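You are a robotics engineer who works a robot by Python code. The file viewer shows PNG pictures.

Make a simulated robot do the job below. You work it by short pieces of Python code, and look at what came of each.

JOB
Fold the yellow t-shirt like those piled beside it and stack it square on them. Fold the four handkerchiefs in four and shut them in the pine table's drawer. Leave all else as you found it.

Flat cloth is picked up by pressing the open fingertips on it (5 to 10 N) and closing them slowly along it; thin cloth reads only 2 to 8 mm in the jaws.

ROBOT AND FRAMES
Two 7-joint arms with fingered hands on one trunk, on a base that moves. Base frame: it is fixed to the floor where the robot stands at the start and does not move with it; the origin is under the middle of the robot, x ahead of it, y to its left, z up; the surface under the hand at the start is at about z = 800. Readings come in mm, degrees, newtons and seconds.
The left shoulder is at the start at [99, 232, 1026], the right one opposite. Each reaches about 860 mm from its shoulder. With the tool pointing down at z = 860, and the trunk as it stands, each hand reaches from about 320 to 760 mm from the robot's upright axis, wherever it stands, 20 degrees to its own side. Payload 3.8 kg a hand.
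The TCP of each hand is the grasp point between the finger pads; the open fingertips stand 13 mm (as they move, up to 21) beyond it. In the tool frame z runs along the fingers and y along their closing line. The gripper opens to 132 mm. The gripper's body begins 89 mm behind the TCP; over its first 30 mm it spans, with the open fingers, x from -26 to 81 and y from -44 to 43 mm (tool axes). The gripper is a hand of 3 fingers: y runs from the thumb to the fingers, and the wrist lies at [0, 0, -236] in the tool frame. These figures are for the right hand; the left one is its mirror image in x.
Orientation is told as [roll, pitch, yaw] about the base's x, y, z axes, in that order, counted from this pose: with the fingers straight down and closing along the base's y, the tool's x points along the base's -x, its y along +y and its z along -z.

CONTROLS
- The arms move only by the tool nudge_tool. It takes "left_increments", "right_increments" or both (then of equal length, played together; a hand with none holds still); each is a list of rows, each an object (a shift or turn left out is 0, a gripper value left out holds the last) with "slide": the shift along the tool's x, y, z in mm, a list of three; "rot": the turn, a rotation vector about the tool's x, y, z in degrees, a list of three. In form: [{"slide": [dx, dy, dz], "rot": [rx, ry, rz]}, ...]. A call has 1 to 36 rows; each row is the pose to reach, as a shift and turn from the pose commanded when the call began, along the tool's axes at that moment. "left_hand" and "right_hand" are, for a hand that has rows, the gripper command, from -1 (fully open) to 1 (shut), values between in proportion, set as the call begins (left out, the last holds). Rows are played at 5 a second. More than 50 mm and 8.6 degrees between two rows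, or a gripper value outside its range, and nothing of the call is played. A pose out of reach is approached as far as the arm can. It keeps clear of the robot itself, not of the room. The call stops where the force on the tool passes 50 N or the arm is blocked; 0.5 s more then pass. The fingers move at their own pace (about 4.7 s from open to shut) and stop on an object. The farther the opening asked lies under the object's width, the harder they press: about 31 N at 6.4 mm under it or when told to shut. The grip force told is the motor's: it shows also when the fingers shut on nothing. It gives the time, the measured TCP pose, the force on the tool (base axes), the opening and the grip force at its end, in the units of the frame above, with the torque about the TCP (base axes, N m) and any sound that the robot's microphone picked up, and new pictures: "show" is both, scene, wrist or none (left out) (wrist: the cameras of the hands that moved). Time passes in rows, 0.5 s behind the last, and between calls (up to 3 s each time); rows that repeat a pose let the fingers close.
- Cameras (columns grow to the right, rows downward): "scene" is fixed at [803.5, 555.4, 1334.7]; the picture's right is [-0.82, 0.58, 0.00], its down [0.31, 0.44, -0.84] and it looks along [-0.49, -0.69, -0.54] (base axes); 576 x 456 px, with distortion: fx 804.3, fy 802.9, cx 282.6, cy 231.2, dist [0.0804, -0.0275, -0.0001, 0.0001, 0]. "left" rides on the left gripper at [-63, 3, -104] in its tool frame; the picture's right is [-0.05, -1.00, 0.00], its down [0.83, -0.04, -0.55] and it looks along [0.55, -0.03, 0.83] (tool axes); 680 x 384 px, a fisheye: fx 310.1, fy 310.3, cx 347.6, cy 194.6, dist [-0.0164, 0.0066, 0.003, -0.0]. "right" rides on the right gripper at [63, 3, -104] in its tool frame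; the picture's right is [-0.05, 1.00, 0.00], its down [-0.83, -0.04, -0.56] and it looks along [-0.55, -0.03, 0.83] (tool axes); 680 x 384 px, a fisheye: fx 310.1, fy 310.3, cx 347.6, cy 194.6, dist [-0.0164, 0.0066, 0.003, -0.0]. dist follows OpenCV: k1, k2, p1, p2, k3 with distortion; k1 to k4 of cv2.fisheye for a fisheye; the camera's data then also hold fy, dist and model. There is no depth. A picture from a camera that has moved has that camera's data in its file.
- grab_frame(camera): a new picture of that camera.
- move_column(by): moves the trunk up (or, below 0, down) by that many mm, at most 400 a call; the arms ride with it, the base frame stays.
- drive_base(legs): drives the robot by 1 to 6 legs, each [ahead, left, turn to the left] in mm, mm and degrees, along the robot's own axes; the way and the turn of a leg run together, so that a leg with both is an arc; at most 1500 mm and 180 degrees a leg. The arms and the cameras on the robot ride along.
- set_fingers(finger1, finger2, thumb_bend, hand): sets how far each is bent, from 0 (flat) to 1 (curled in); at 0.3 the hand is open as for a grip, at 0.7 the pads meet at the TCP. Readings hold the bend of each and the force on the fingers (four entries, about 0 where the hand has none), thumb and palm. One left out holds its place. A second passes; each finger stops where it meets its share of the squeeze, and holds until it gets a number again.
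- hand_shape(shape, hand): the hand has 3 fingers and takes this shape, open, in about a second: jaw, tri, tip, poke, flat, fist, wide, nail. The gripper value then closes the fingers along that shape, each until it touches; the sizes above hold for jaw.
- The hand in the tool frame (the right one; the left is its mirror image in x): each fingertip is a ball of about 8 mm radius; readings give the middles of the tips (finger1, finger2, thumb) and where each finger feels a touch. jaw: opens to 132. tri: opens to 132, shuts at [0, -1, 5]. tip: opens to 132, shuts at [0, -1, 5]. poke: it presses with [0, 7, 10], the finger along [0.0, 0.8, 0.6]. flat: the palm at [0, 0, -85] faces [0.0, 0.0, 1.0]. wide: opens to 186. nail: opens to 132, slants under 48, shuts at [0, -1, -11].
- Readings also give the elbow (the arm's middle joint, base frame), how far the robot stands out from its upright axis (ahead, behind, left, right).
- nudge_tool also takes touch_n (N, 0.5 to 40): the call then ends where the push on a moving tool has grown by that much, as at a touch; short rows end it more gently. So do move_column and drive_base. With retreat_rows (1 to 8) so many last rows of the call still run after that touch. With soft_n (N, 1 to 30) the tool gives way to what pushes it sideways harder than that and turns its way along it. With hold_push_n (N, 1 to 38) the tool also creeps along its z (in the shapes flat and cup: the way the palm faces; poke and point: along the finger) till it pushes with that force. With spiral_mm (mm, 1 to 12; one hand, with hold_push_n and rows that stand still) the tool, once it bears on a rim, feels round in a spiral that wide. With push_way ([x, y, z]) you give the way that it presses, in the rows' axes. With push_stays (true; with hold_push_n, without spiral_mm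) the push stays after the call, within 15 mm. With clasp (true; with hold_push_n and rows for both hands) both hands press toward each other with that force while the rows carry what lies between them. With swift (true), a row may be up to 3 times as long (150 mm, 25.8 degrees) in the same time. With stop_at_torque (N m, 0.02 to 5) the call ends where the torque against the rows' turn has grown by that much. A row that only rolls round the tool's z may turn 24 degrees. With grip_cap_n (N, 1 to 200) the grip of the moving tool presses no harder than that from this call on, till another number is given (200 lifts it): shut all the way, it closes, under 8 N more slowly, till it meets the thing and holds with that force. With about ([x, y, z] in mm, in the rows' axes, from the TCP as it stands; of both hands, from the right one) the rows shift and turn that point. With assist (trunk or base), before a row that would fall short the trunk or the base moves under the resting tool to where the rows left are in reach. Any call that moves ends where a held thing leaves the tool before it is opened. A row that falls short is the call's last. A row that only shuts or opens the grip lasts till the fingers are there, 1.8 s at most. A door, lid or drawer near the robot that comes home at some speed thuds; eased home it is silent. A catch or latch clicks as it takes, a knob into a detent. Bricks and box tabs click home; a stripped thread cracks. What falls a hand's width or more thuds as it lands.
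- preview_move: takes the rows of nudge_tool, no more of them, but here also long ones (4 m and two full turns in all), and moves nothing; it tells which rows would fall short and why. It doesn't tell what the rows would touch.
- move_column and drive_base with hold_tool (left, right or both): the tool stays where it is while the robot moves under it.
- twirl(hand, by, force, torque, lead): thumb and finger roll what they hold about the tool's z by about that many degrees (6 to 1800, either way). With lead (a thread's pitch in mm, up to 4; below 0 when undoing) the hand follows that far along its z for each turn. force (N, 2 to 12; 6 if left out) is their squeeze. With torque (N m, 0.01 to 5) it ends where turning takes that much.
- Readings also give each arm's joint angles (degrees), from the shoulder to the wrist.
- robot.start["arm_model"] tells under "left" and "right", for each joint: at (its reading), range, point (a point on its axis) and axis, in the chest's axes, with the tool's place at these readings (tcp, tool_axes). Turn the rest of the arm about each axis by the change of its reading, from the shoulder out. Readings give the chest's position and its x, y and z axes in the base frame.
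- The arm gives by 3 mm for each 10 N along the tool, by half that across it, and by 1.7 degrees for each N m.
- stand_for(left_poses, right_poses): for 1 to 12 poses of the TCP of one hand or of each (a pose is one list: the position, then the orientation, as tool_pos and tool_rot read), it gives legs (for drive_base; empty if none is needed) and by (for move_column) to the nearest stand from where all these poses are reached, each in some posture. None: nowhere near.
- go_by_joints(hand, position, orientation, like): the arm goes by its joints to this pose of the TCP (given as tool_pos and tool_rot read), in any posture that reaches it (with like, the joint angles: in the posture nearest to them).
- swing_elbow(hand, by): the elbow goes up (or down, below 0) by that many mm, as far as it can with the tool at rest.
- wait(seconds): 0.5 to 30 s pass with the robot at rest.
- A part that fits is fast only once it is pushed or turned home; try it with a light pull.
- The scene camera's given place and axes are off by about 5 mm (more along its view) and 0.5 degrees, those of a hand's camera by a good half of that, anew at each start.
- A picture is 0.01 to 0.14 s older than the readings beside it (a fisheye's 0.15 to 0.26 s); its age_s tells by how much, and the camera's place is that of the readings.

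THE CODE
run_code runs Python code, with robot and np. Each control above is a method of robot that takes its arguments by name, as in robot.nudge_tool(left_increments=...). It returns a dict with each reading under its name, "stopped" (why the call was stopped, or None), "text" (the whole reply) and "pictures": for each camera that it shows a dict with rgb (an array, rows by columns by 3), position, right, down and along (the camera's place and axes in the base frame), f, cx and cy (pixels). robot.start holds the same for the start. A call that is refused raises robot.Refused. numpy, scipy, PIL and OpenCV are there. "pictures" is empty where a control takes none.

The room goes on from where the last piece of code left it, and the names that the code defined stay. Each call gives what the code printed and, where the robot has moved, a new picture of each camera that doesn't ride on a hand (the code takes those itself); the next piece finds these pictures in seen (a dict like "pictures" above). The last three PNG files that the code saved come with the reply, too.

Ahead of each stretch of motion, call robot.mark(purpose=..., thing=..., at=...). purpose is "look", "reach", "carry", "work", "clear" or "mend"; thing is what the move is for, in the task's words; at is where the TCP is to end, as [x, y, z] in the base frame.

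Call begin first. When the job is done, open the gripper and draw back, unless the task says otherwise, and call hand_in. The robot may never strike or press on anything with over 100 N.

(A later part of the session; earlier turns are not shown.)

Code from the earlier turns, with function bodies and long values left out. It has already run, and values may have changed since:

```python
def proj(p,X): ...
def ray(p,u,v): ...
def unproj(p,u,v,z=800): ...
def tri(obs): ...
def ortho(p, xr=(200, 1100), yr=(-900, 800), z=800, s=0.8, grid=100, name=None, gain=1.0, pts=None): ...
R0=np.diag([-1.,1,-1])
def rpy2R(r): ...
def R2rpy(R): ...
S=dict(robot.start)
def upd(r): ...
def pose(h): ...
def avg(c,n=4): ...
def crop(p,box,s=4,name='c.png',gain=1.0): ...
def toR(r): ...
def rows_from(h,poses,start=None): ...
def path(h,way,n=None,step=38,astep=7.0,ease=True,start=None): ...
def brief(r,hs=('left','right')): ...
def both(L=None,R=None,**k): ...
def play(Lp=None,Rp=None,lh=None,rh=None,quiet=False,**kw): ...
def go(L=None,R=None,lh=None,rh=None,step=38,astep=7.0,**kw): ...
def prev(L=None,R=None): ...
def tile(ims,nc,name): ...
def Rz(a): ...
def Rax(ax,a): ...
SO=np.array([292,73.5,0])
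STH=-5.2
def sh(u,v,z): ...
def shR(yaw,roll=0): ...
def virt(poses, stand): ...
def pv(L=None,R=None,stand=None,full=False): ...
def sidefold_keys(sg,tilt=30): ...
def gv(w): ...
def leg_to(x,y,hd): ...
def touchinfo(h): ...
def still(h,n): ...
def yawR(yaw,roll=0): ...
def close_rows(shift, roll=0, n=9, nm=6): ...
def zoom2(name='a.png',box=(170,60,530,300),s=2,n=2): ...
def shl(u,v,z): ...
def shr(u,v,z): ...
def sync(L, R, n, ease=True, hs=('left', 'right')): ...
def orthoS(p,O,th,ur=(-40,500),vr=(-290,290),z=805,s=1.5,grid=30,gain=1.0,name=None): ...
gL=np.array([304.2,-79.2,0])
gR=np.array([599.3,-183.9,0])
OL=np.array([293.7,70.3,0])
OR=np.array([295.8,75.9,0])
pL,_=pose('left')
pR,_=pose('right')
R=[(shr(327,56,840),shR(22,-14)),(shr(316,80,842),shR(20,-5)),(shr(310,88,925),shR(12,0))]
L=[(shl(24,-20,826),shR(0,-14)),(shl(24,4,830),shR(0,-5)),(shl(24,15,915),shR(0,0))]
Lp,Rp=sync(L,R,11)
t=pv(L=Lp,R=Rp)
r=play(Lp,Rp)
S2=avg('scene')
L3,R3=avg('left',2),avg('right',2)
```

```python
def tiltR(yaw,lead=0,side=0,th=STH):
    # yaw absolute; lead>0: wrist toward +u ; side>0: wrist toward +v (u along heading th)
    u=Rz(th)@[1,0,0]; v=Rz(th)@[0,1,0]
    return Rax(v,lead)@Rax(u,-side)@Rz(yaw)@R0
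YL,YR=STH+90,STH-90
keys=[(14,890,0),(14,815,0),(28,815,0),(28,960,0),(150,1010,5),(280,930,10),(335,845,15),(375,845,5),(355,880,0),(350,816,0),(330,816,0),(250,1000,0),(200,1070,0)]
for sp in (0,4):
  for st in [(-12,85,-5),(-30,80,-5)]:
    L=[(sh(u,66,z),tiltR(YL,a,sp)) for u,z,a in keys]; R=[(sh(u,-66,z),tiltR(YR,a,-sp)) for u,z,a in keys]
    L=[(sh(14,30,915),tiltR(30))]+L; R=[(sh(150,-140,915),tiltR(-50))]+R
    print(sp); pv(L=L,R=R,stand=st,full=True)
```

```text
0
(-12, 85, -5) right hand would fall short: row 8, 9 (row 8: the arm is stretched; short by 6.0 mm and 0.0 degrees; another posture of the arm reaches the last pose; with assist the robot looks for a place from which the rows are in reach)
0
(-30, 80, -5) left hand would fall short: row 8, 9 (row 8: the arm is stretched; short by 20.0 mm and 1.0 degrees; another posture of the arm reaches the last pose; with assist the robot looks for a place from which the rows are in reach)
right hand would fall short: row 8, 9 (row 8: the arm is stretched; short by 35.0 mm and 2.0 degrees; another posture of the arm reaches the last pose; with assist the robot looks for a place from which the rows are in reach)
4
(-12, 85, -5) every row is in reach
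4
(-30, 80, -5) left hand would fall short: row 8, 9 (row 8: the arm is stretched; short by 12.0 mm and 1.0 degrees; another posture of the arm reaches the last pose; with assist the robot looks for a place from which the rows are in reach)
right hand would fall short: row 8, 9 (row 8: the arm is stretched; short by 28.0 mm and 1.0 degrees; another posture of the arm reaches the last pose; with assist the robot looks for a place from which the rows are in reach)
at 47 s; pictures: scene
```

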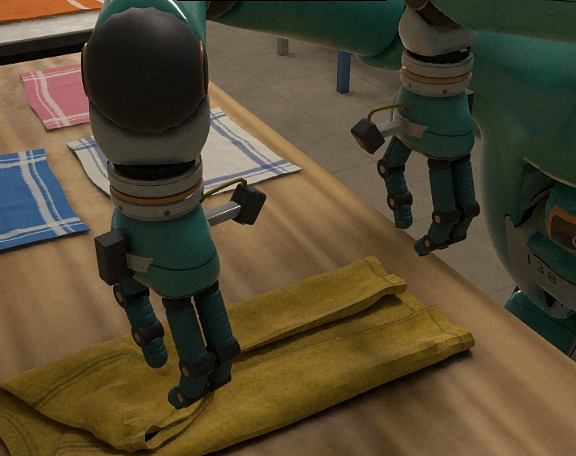

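```python
PO=np.array([742.,552,0]); PTH=-83.8
def pl(u,v,z): return PO+Rz(PTH)@np.array([u,v,z])
def pile_keys(sL,sR,leadL,leadR):
    ks=[(60,1080,0.6),(5,1060,0.6),(100,1000,0.8),(190,875,1),(235,870,0.5)]
    L=[(pl(u,-66,z),tiltR(186.2,leadL*f,sL,PTH)) for u,z,f in ks]
    R=[(pl(u,66,z),tiltR(6.2,leadR*f,sR,PTH)) for u,z,f in ks]
    return L,R
for st in [(25,250,30),(30,300,25),(35,330,15),(30,280,20)]:
  for sL,sR,lL,lR in [(-35,-18,20,30),(-40,-28,15,35)]:
    L,R=pile_keys(sL,sR,lL,lR)
    b=Rz(st[2]); o=np.array([st[0],st[1],0])
    L=[(o+b@[350,100,950],tiltR(st[2]+90)),(o+b@[480,70,1070],tiltR(st[2]+110))]+L
    R=[(o+b@[560,-120,950],tiltR(st[2]-60)),(o+b@[560,-60,1070],tiltR(st[2]-70))]+R
    print(sL,sR,lL,lR); pv(L=L,R=R,stand=st)
```

```text
-35 -18 20 30
(25, 250, 30) left hand would fall short: row 3 (row 3: the arm would meet the other arm; short by 8.0 mm and 1.0 degrees; another posture of the arm reaches the last pose; with assist the robot looks for a place from which the rows are in reach)
right hand would fall short: row 3, 4, 5 (row 3: the arm is stretched; short by 104.0 mm and 19.0 degrees; another posture of the arm reaches the last pose; with assist the robot looks fo
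-40 -28 15 35
(25, 250, 30) right hand would fall short: row 3, 4 (row 3: the arm is stretched; short by 15.0 mm and 3.0 degrees; another posture of the arm reaches the last pose; with assist the robot looks for a place from which the rows are in reach)
-35 -18 20 30
(30, 300, 25) right hand would fall short: row 3, 4, 5 (row 3: the arm is stretched; short by 84.0 mm and 18.0 degrees; another posture of the arm reaches the last pose; with assist the robot looks for a place from which the rows are in reach)
-40 -28 15 35
(30, 300, 25) right hand would fall short: row 4 (row 4: the arm is stretched; short by 38.0 mm and 0.0 degrees; another posture of the arm reaches the last pose; with assist the robot looks for a place from which the rows are in reach)
-35 -18 20 30
(35, 330, 15) left hand would fall short: row 3, 4, 5, 6, 7 (row 3: the arm would meet the other arm; short by 152.0 mm and 221.0 degrees; another posture of the arm reaches the last pose; with assist the robot looks for a place from which the rows are in reach)
right hand would fall short: row 3, 4, 5 (row 3: the arm is stretched; short by 114.0 mm and 30.0 degrees; another posture of the arm reaches the last pose; with assist th
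-40 -28 15 35
(35, 330, 15) left hand would fall short: row 3 (row 3: the arm would meet the other arm; short by 159.0 mm and 230.0 degrees; another posture of the arm reaches the last pose; with assist the robot looks for a place from which the rows are in reach)
right hand would fall short: row 3, 4, 5 (row 3: the arm is stretched; short by 49.0 mm and 13.0 degrees; another posture of the arm reaches the last pose; with assist the robot looks
-35 -18 20 30
(30, 280, 20) left hand would fall short: row 3, 4, 5, 6, 7 (row 3: the arm would meet the other arm; short by 169.0 mm and 225.0 degrees; another posture of the arm reaches the last pose; with assist the robot looks for a place from which the rows are in reach)
right hand would fall short: row 3, 4, 5, 6 (row 3: the arm is stretched; short by 128.0 mm and 30.0 degrees; another posture of the arm reaches the last pose; with assist
-40 -28 15 35
(30, 280, 20) left hand would fall short: row 3 (row 3: the arm would meet the other arm; short by 177.0 mm and 235.0 degrees; another posture of the arm reaches the last pose; with assist the robot looks for a place from which the rows are in reach)
right hand would fall short: row 3, 4, 5 (row 3: the arm is stretched; short by 71.0 mm and 17.0 degrees; another posture of the arm reaches the last pose; with assist the robot looks
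at 47 s; pictures: scene
```

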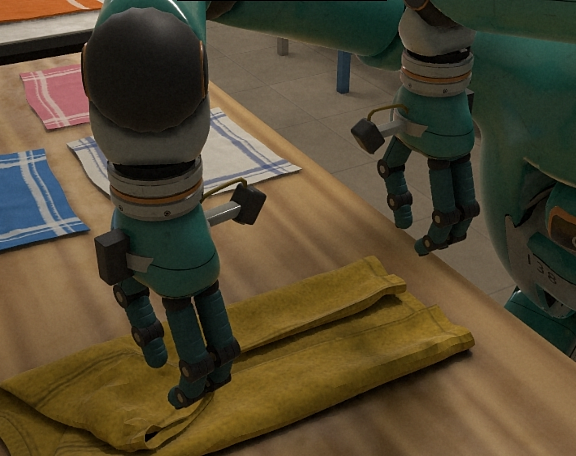

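```python
robot.mark(purpose='reach',thing='yellow t-shirt, hem corners',at=[float(x) for x in shl(14,66,885)])
r=upd(robot.drive_base(legs=[leg_to(-8,78,-5)])); brief(r); print(S['robot x, y, heading'])
L=[(shl(14,30,905),tiltR(35)),(shl(14,66,885),tiltR(YL,0,2))]
R=[(shr(130,-120,915),tiltR(-60)),(shr(14,-64,885),tiltR(YR,0,-2))]
Lp,Rp=sync(L,R,None); print(len(Lp))
t=pv(L=Lp,R=Rp,full=True)
if 'every row' in t:
    r=play(Lp,Rp,lh=gv(44),rh=gv(44))
    L2=avg('left');R2=avg('right');S2=avg('scene')
    tile([orthoS(p,SO,STH,gain=g,s=2,z=806,vr=(-120,130),ur=(-60,200),grid=20) for p,g in((L2,1),(R2,1.3),(S2,1.4))],3,'c.png')
    tile([crop(L2,(0,0,680,384),1.1,'a.png'),crop(R2,(0,0,680,384),1.1,'a.png',gain=1.3)],2,'a.png')
```

```text
t 48.4 stopped None
  left [300.8, -54.4, 915.2] [0.1, 0.0, -24.9] F [-0.2, 0.3, -0.1] w 28.5 gf 0.0 elb [379.2, 231.1, 1192.0] q [152.2, 29.0, -83.4, 105.1, -60.6, 79.5, -4.5]
  right [594.5, -103.9, 924.6] [-0.1, -0.1, -12.6] F [-0.1, 0.0, -0.1] w 28.2 gf 0.1 elb [350.1, -274.8, 1141.0] q [139.9, 52.5, -94.2, 69.6, 112.8, -91.6, -37.1]
[-12.7, 84.3, -4.8]
19
None every row is in reach
t 52.6 stopped None
  left [313.8, 135.3, 885.5] [0.1, 2.0, 84.8] F [0.0, 0.4, -0.3] w 43.7 gf 0.1 elb [358.9, 431.0, 1190.1] q [151.0, 65.1, -91.9, 138.4, -63.7, 72.1, 98.9]
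  right [303.6, 10.4, 885.0] [0.0, 2.0, -95.2] F [-0.4, 0.2, 0.0] w 43.7 gf 0.0 elb [314.9, -287.0, 1196.0] q [151.3, 57.3, -91.1, 134.0, 116.3, -70.9, 102.9]
at 53 s; pictures: scene, c.png, a.png
```

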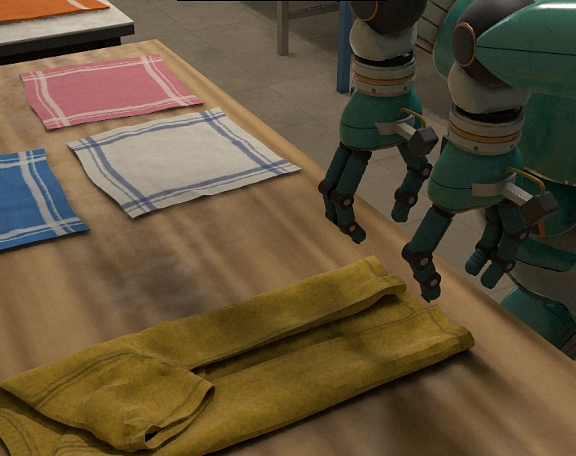

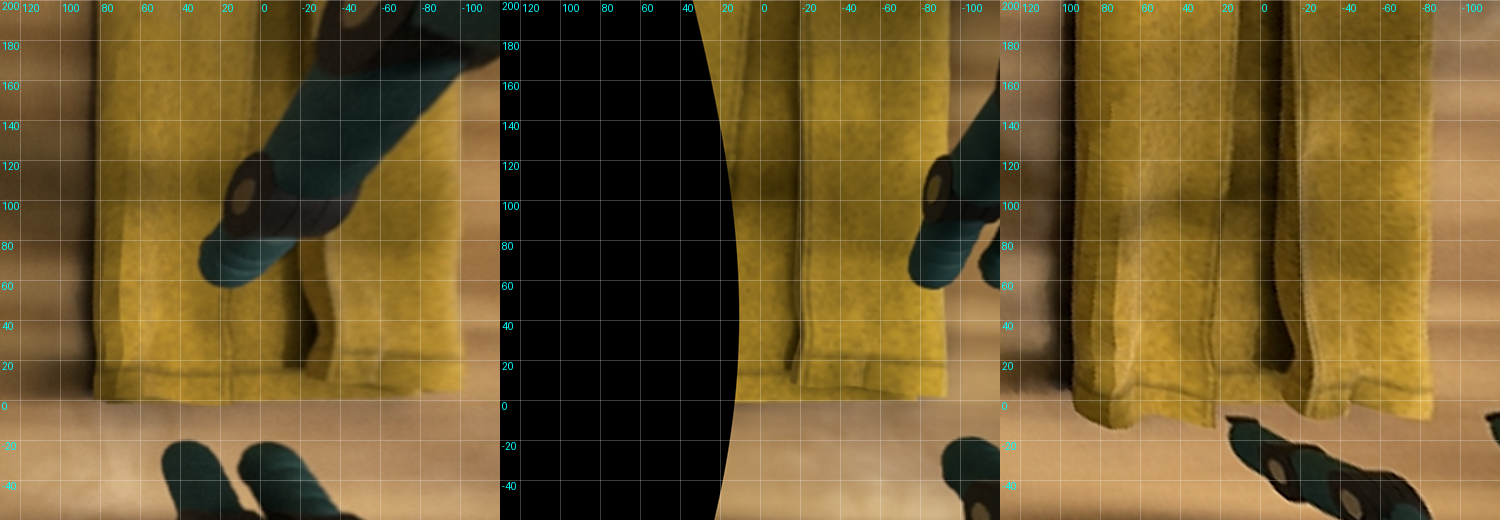

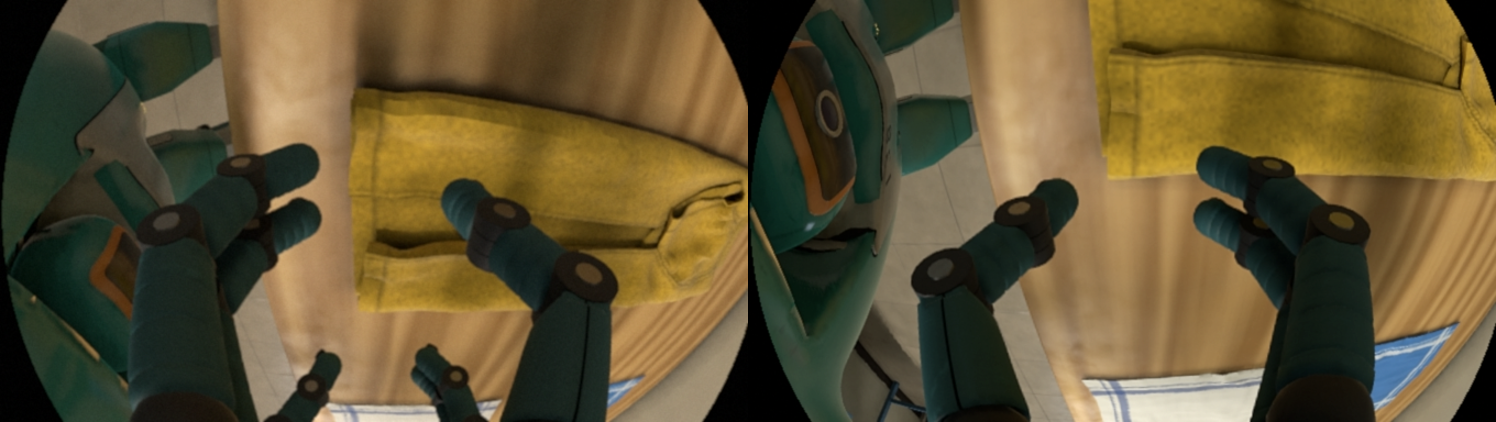

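```python
robot.mark(purpose='reach',thing='yellow t-shirt, hem corners',at=[float(x) for x in sh(16,61,815)])
r=go(L=[(sh(16,61,822),tiltR(YL,-1,0))],R=[(sh(17,-69,823),tiltR(YR,-2,0))],step=22,quiet=True)
r=upd(robot.nudge_tool(left_increments=still('left',5),right_increments=still('right',5),hold_push_n=7)); brief(r)
touchinfo('left');touchinfo('right')
robot.mark(purpose='work',thing='yellow t-shirt: pinch the hem',at=[float(x) for x in sh(33,61,815)])
r=upd(robot.nudge_tool(left_increments=close_rows(-17,0,n=10),right_increments=close_rows(17,0,n=10),left_hand=1,right_hand=1,hold_push_n=6)); brief(r)
touchinfo('left');touchinfo('right')
robot.mark(purpose='work',thing='yellow t-shirt: fold the hem up to the collar',at=[float(x) for x in sh(340,61,845)])
r=go(L=[(sh(30,61,860),tiltR(YL,0,2))],R=[(sh(30,-69,860),tiltR(YR,0,-2))],step=14)
L3,R3=zoom2('b.png',box=(80,0,600,384),s=1.4)
S2=avg('scene'); crop(S2,(250,180,576,400),3.5,'a.png',1.5)
```

```text
t 55.3 stopped None
  left [313.5, 132.2, 814.6] [-1.3, 0.2, 84.8] F [0.1, 1.7, 7.4] w 43.7 gf 0.1 elb [388.0, 399.2, 1164.0] q [145.0, 58.1, -99.1, 141.3, -78.8, 66.6, 107.9]
  right [302.9, 4.0, 816.6] [2.4, 0.3, -95.2] F [-0.2, -1.1, 7.7] w 44.3 gf 0.0 elb [340.1, -268.0, 1168.0] q [145.7, 52.3, -97.7, 138.4, 101.3, -66.4, 112.0]
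   left ff [0.5, 0.1, 0.0, 0.1, 0.0, 0.1] tips [[-11.9, 29.7, 4.4], [12.4, 30.3, 5.2], [-0.6, -31.2, 3.6]] M [-0.03, -0.27, 0.06]
   right ff [0.1, 0.0, 0.0, 0.0, 1.6, 0.1] tips [[11.8, 30.2, 4.7], [-11.9, 30.0, 5.0], [-0.8, -31.4, 4.8]] M [-0.01, -0.19, -0.02]
t 57.8 stopped None
  left [330.0, 130.5, 815.8] [-1.3, 0.0, 84.7] F [0.2, -0.1, 4.4] w 0.6 gf 31.3 elb [388.0, 401.9, 1161.0] q [144.2, 58.7, -99.1, 138.4, -78.2, 67.6, 104.3]
  right [320.1, 2.2, 818.0] [2.3, 0.1, -95.1] F [1.4, 0.4, 5.6] w 0.0 gf 30.6 elb [340.1, -274.0, 1163.9] q [145.0, 53.2, -97.9, 135.5, 102.0, -67.4, 107.9]
   left ff [0.0, 0.0, 0.1, 0.0, 0.0, 0.1] tips [[-11.8, 5.1, 6.2], [12.1, 3.7, 5.8], [0.4, -12.4, 4.2]] M [-0.04, -0.08, -0.01]
   right ff [0.0, 0.1, 0.1, 0.0, 0.0, 0.1] tips [[11.5, 10.3, 5.4], [-12.0, 8.2, 5.7], [0.7, -7.6, 5.0]] M [0.0, -0.07, 0.0]
t 59.1 stopped None
  left [327.2, 131.8, 857.8] [0.3, 1.9, 84.7] F [-0.2, -0.4, -0.3] w 0.6 gf 30.6 elb [372.0, 423.9, 1173.8] q [147.0, 63.4, -94.2, 137.3, -69.0, 70.5, 98.8]
  right [315.3, 1.9, 858.3] [-0.3, 1.8, -95.2] F [0.0, 0.4, -0.5] w 0.0 gf 30.7 elb [324.1, -293.0, 1175.9] q [147.1, 57.6, -93.0, 134.1, 111.3, -70.2, 102.3]
at 59 s; pictures: scene, b.png, a.png
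```

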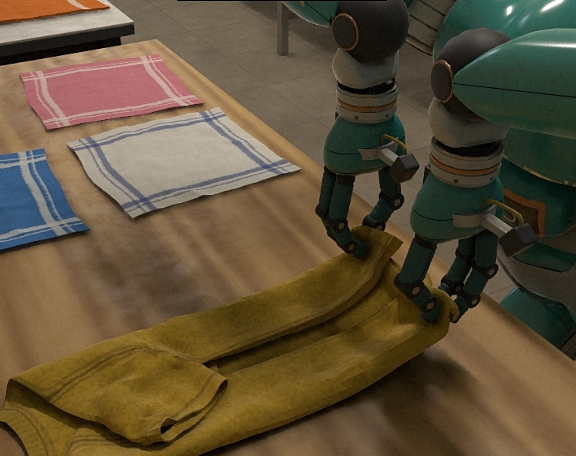

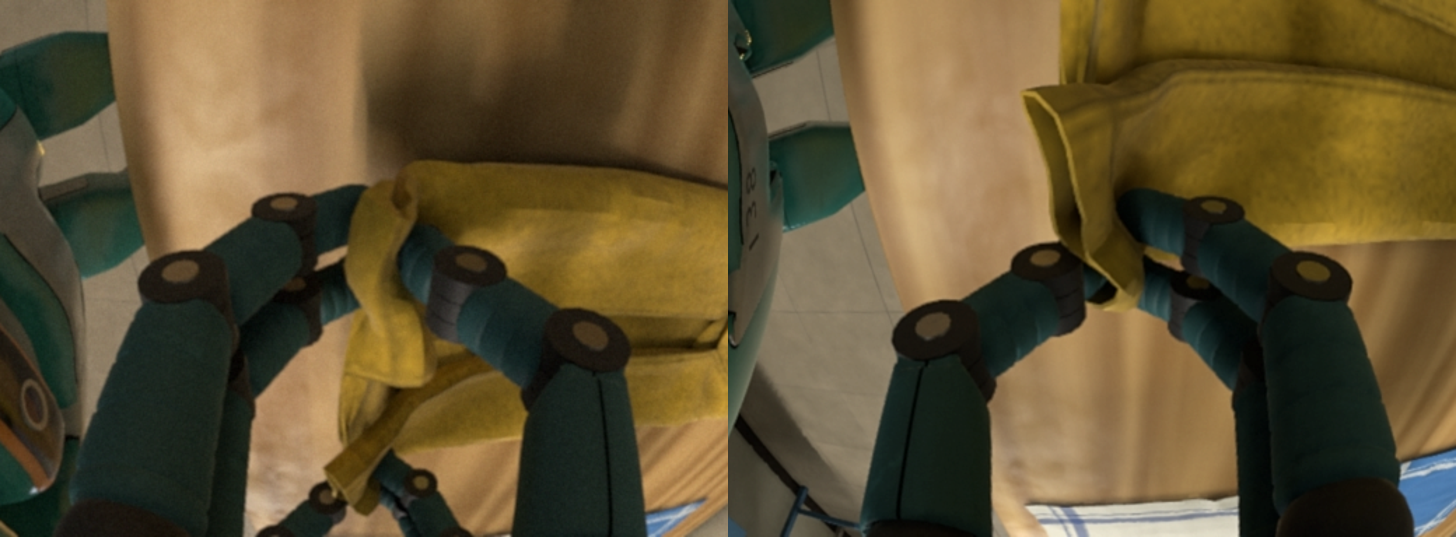

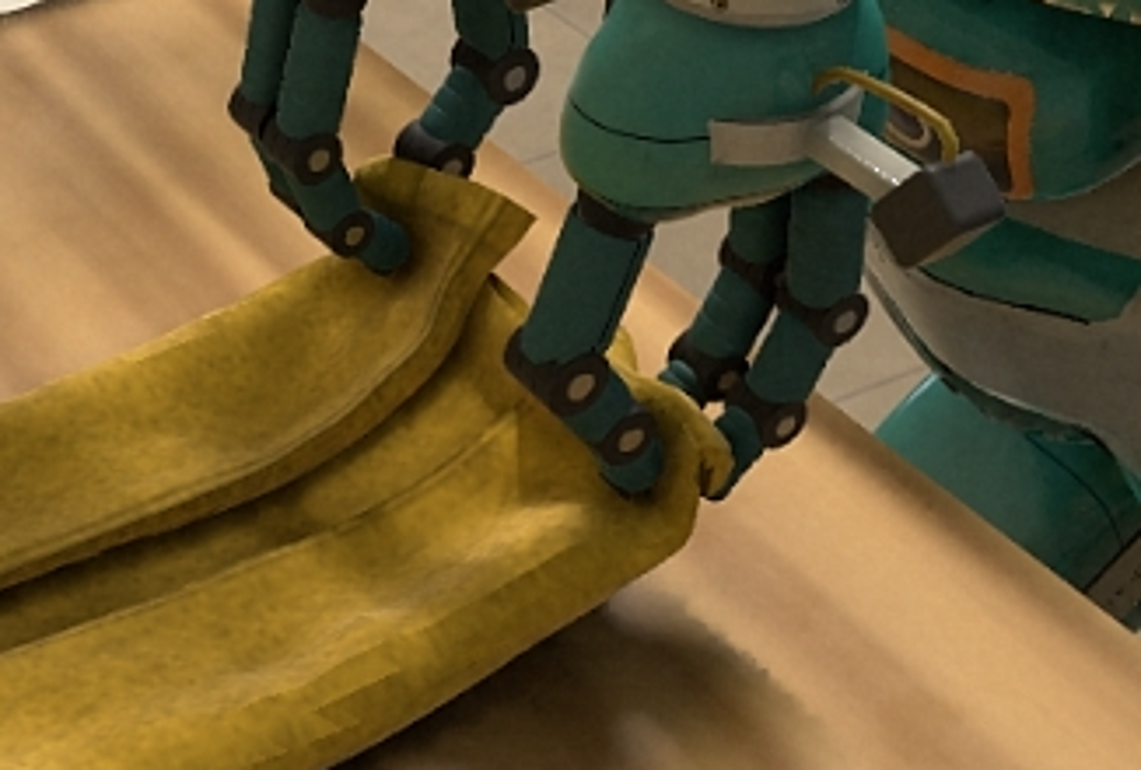

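```python
Lp,Rp=sync([(sh(22,61,940),tiltR(YL,0,2)),(sh(32,61,990),tiltR(YL,0,2))],[(sh(22,-69,940),tiltR(YR,0,-2)),(sh(32,-69,990),tiltR(YR,0,-2))],8)
t=pv(L=Lp,R=Rp,full=True)
r=play(Lp,Rp)
L2=avg('left');R2=avg('right');S2=avg('scene')
tile([orthoS(p,SO,STH,gain=g,s=1.7,z=807,vr=(-130,150),ur=(0,460),grid=20) for p,g in((L2,1),(R2,1.3),(S2,1.4))],3,'c.png')
crop(S2,(0,100,576,456),2.3,'a.png',1.5)
```

```text
None every row is in reach
t 61.4 stopped None
  left [329.6, 131.5, 990.4] [0.2, 2.0, 84.9] F [0.0, -0.8, -0.3] w 0.6 gf 30.7 elb [348.0, 436.9, 1201.9] q [152.9, 66.5, -77.6, 125.0, -50.9, 89.1, 92.6]
  right [317.7, 1.7, 989.7] [-0.2, 2.0, -95.2] F [0.2, 0.5, -0.3] w 0.0 gf 30.9 elb [298.1, -304.0, 1204.0] q [152.3, 61.0, -76.4, 122.4, 128.1, -88.6, 96.0]
at 62 s; pictures: scene, c.png, a.png
```

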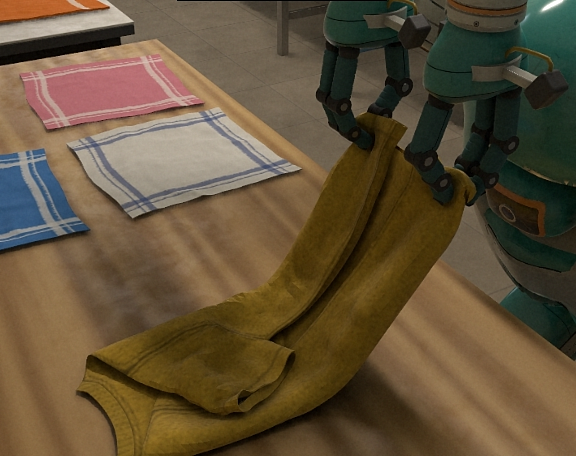

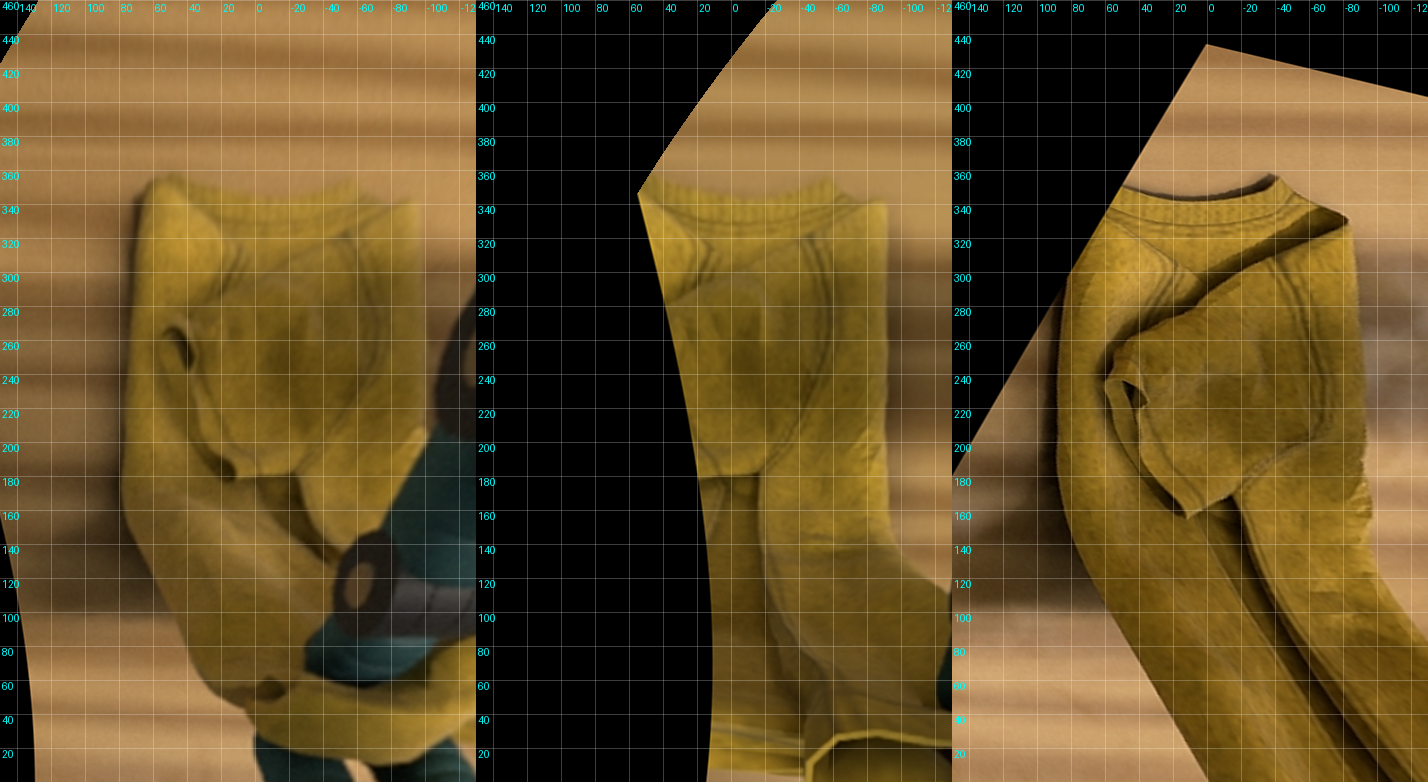

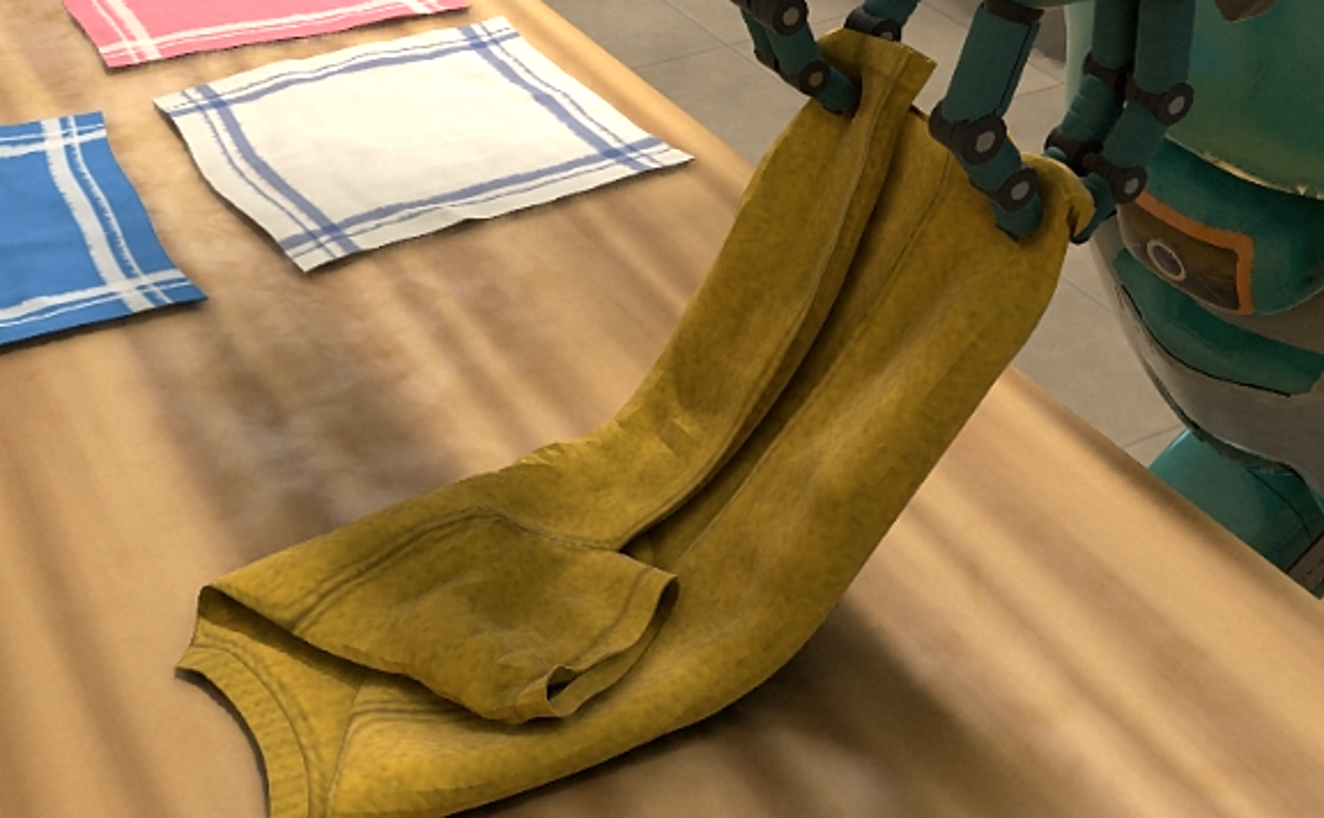

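```python
ks=[(133,980,4,0.3),(235,938,11,0.7),(293,880,16,1),(312,848,18,1)]
L=[(sh(u,61-4*f,z),tiltR(YL,a,2)) for u,z,a,f in ks]; R=[(sh(u,-69-4*f,z),tiltR(YR,a,-2)) for u,z,a,f in ks]
Lp,Rp=sync(L,R,16)
t=pv(L=Lp,R=Rp,full=True)
if 'every row' in t:
    r=play(Lp,Rp)
    L2=avg('left');R2=avg('right');S2=avg('scene')
    tile([orthoS(p,SO,STH,gain=g,s=1.7,z=812,vr=(-130,150),ur=(60,420),grid=20) for p,g in((L2,1),(R2,1.3),(S2,1.4))],3,'c.png')
    tile([crop(L2,(80,0,600,384),1.4,'a.png'),crop(R2,(80,0,600,384),1.4,'a.png',gain=1.3)],2,'a.png')
    crop(S2,(0,200,400,456),3,'b.png',1.5)
```

```text
None every row is in reach
t 65.3 stopped None
  left [608.6, 102.3, 848.9] [17.7, 2.0, 85.6] F [-0.7, -1.2, 0.1] w 0.3 gf 31.4 elb [430.9, 268.1, 1065.0] q [128.8, 31.8, -88.5, 38.2, -63.7, 103.6, 35.4]
  right [595.9, -27.6, 848.5] [-17.7, 2.0, -96.0] F [-0.2, 1.6, -0.1] w 0.0 gf 30.9 elb [393.9, -164.0, 1062.0] q [128.7, 29.3, -87.0, 36.2, 115.2, -104.1, 36.8]
at 69 s; pictures: scene, c.png, a.png, b.png
```

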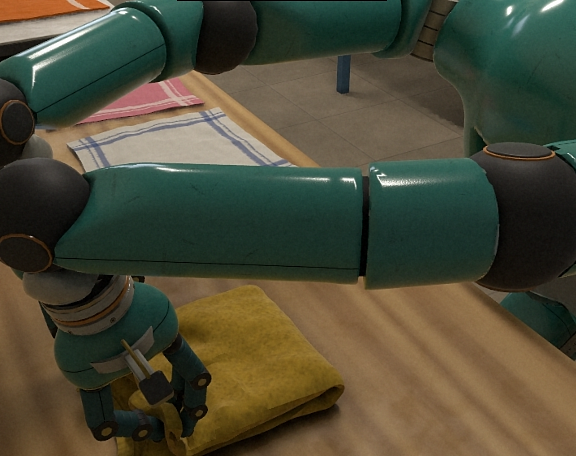

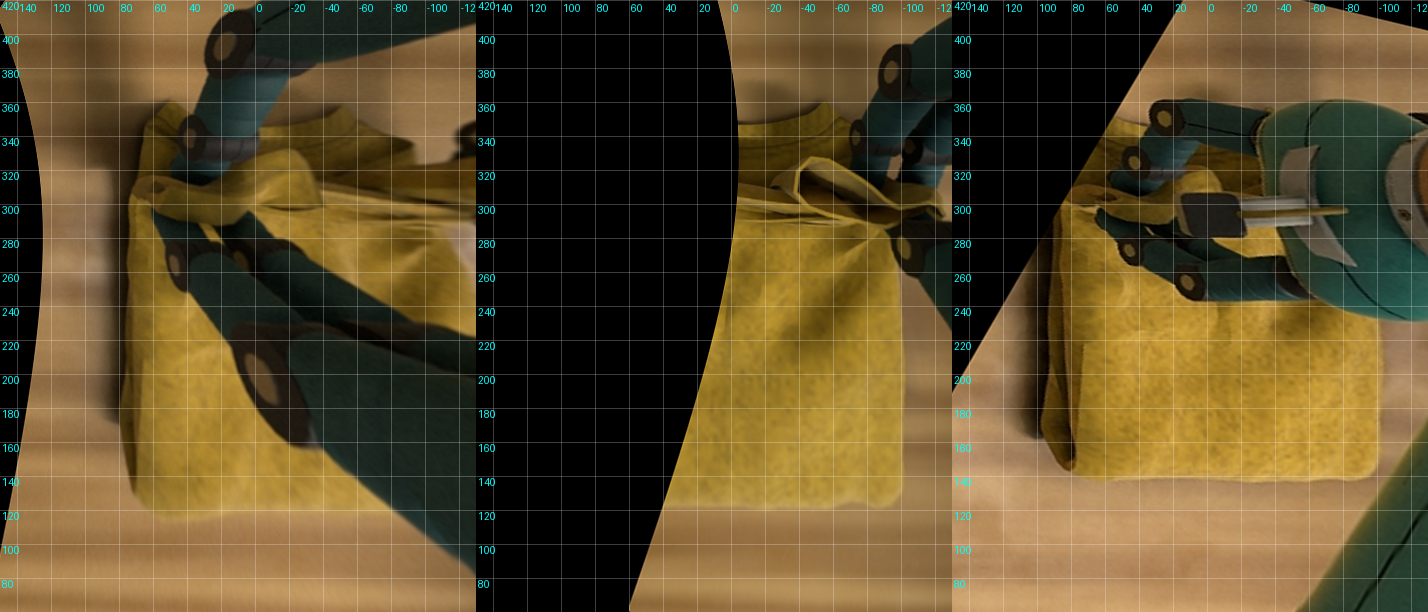

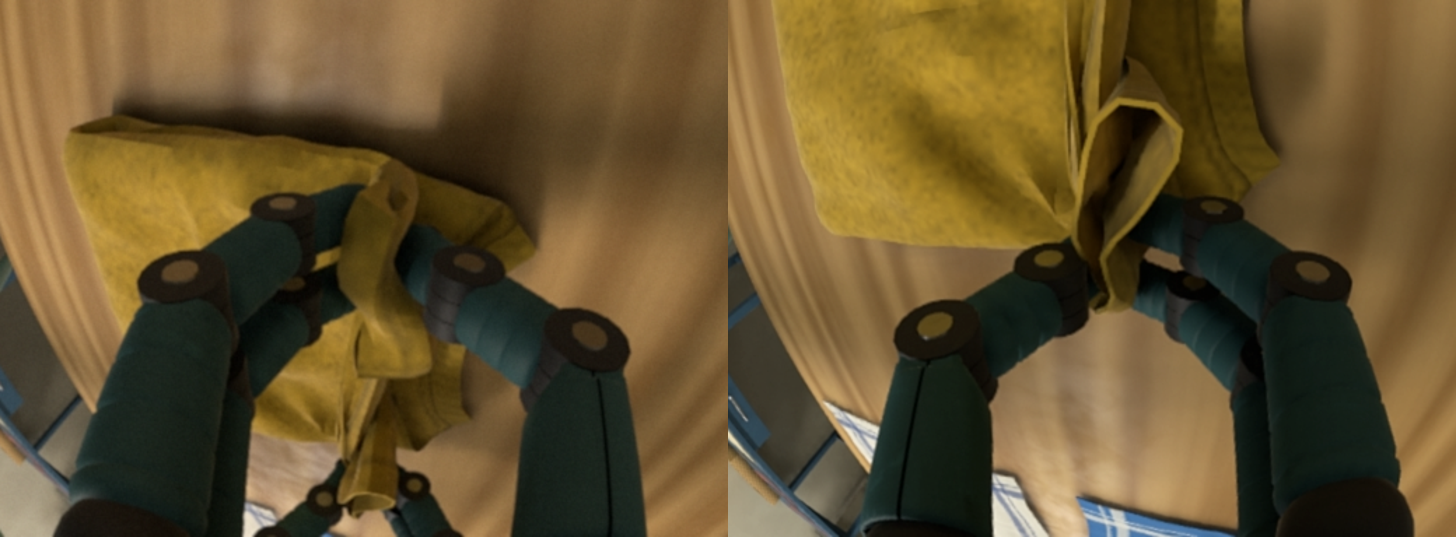

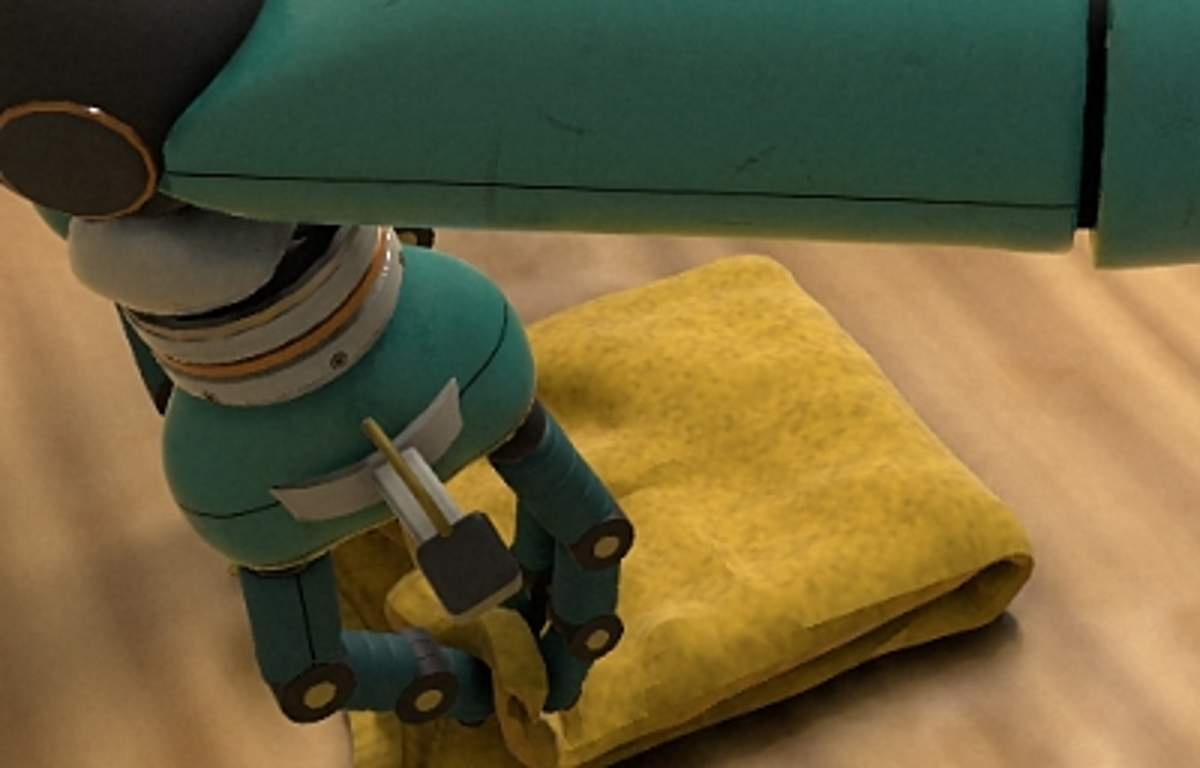

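```python
def pair(ks,vl=57,vr=-73): return [(sh(u,vl,z),tiltR(YL,a,2)) for u,z,a in ks],[(sh(u,vr,z),tiltR(YR,a,-2)) for u,z,a in ks]
Lp,Rp=sync(*pair([(320,845,16)]),2,ease=False); r=play(Lp,Rp,quiet=True)
robot.mark(purpose='clear',thing='yellow t-shirt, hem',at=[float(x) for x in sh(335,57,890)])
Lp,Rp=sync(*pair([(323,845,13)]),5,ease=False); r=play(Lp,Rp,lh=gv(30),rh=gv(30))
Lp,Rp=sync(*pair([(345,842,6),(368,843,0),(362,875,0),(335,890,0)]),11); t=pv(L=Lp,R=Rp,full=True)
r=play(Lp,Rp)
L2=avg('left');R2=avg('right');S2=avg('scene')
tile([orthoS(p,SO,STH,gain=g,s=1.7,z=812,vr=(-130,150),ur=(60,420),grid=20) for p,g in((L2,1),(R2,1.3),(S2,1.4))],3,'c.png')
tile([crop(L2,(80,0,600,384),1.4,'a.png'),crop(R2,(80,0,600,384),1.4,'a.png',gain=1.3)],2,'a.png')
crop(S2,(0,200,400,456),3,'b.png',1.5)
```

```text
t 74.7 stopped None
  left [618.5, 100.8, 844.6] [13.3, 1.9, 85.1] F [0.2, 0.0, -0.3] w 30.4 gf 0.0 elb [431.9, 280.1, 1069.0] q [129.1, 33.9, -88.8, 43.2, -65.7, 99.1, 37.1]
  right [606.8, -28.1, 844.2] [-13.1, 2.0, -95.5] F [-0.3, 0.1, -0.1] w 30.4 gf 0.0 elb [393.1, -177.1, 1064.9] q [128.8, 31.5, -86.9, 41.4, 112.9, -99.5, 38.5]
None every row is in reach
t 77.6 stopped None
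  left [630.8, 100.6, 890.9] [-0.1, 2.0, 84.6] F [-0.1, 0.2, -0.1] w 30.4 gf 0.1 elb [424.1, 323.1, 1109.0] q [134.2, 42.9, -88.4, 61.0, -71.2, 90.3, 46.0]
  right [618.6, -30.0, 890.5] [0.1, 1.8, -95.5] F [-0.1, 0.0, 0.1] w 30.1 gf 0.1 elb [378.9, -217.0, 1107.3] q [134.2, 40.4, -87.6, 59.3, 108.2, -90.8, 48.1]
at 78 s; pictures: scene, c.png, a.png, b.png
```

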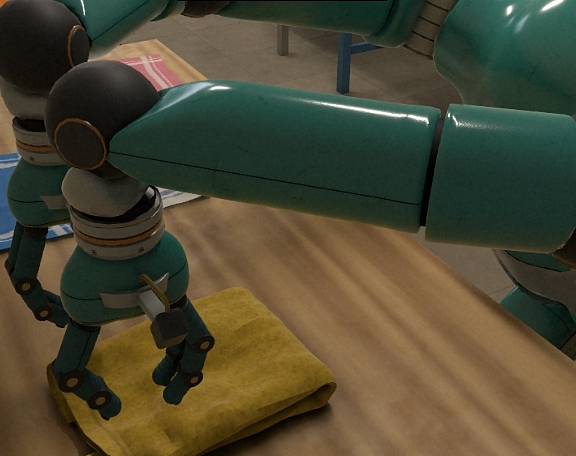

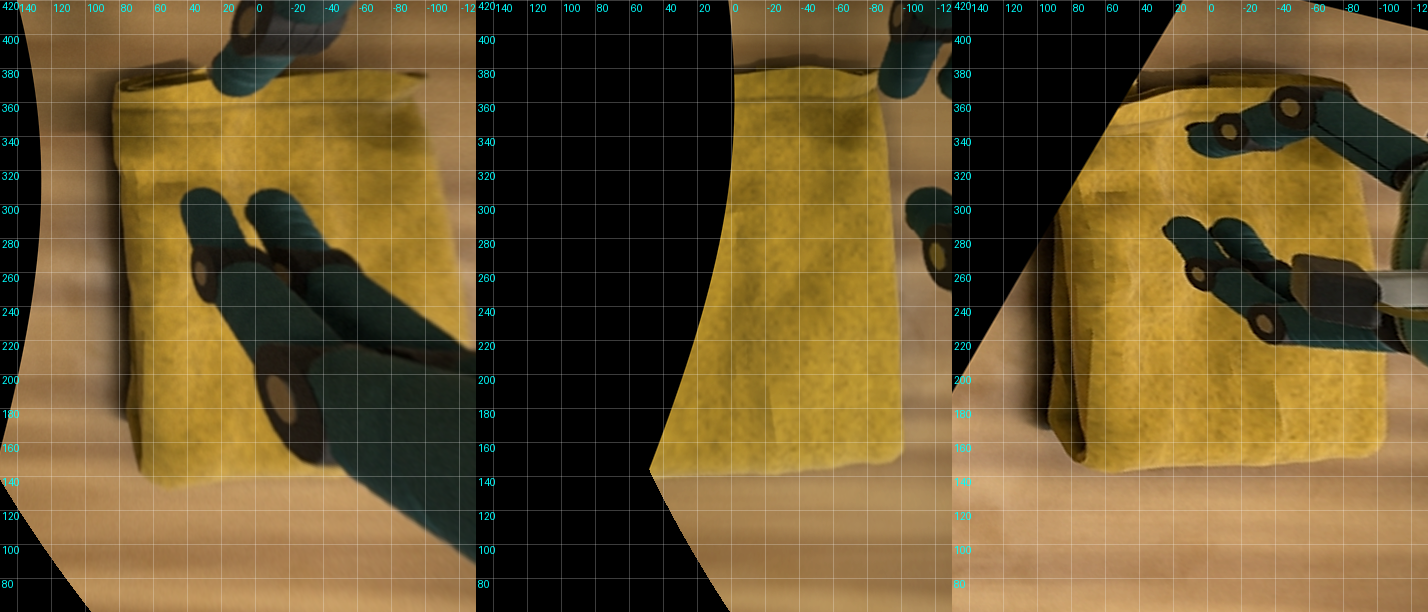

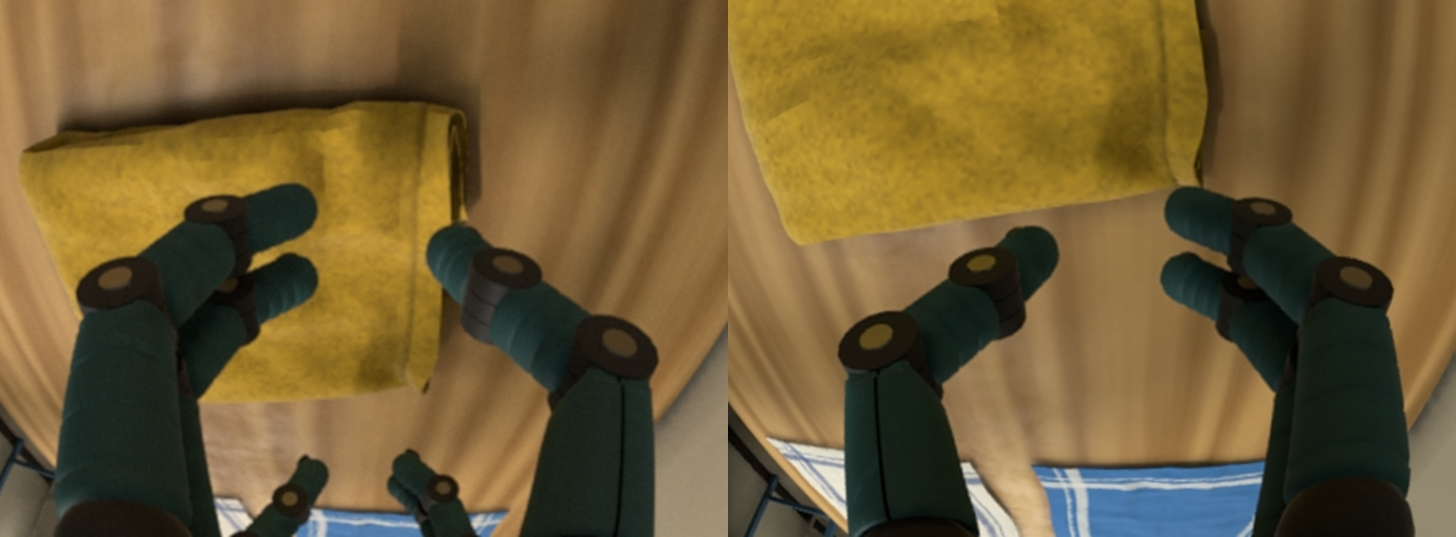

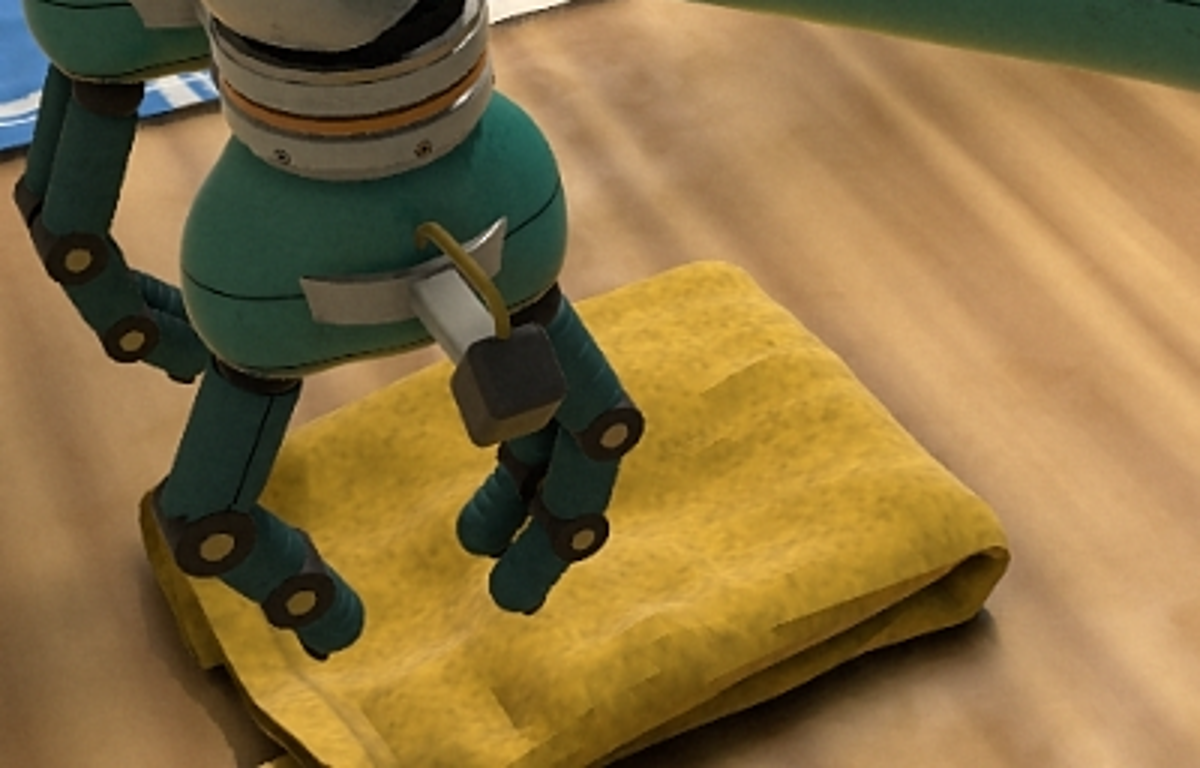

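```python
L2=avg('left',6);R2=avg('right',6);S2=avg('scene',6)
tile([crop(L2,(340,50,460,300),4,'a.png',1.3),crop(R2,(350,0,470,180),4,'a.png',gain=1.7)],2,'a.png')
crop(S2,(20,340,200,456),7,'b.png',1.9)
print(S['robot x, y, heading'])
```

```text
[-12.7, 84.2, -4.8]
at 78 s; pictures: a.png, b.png
```

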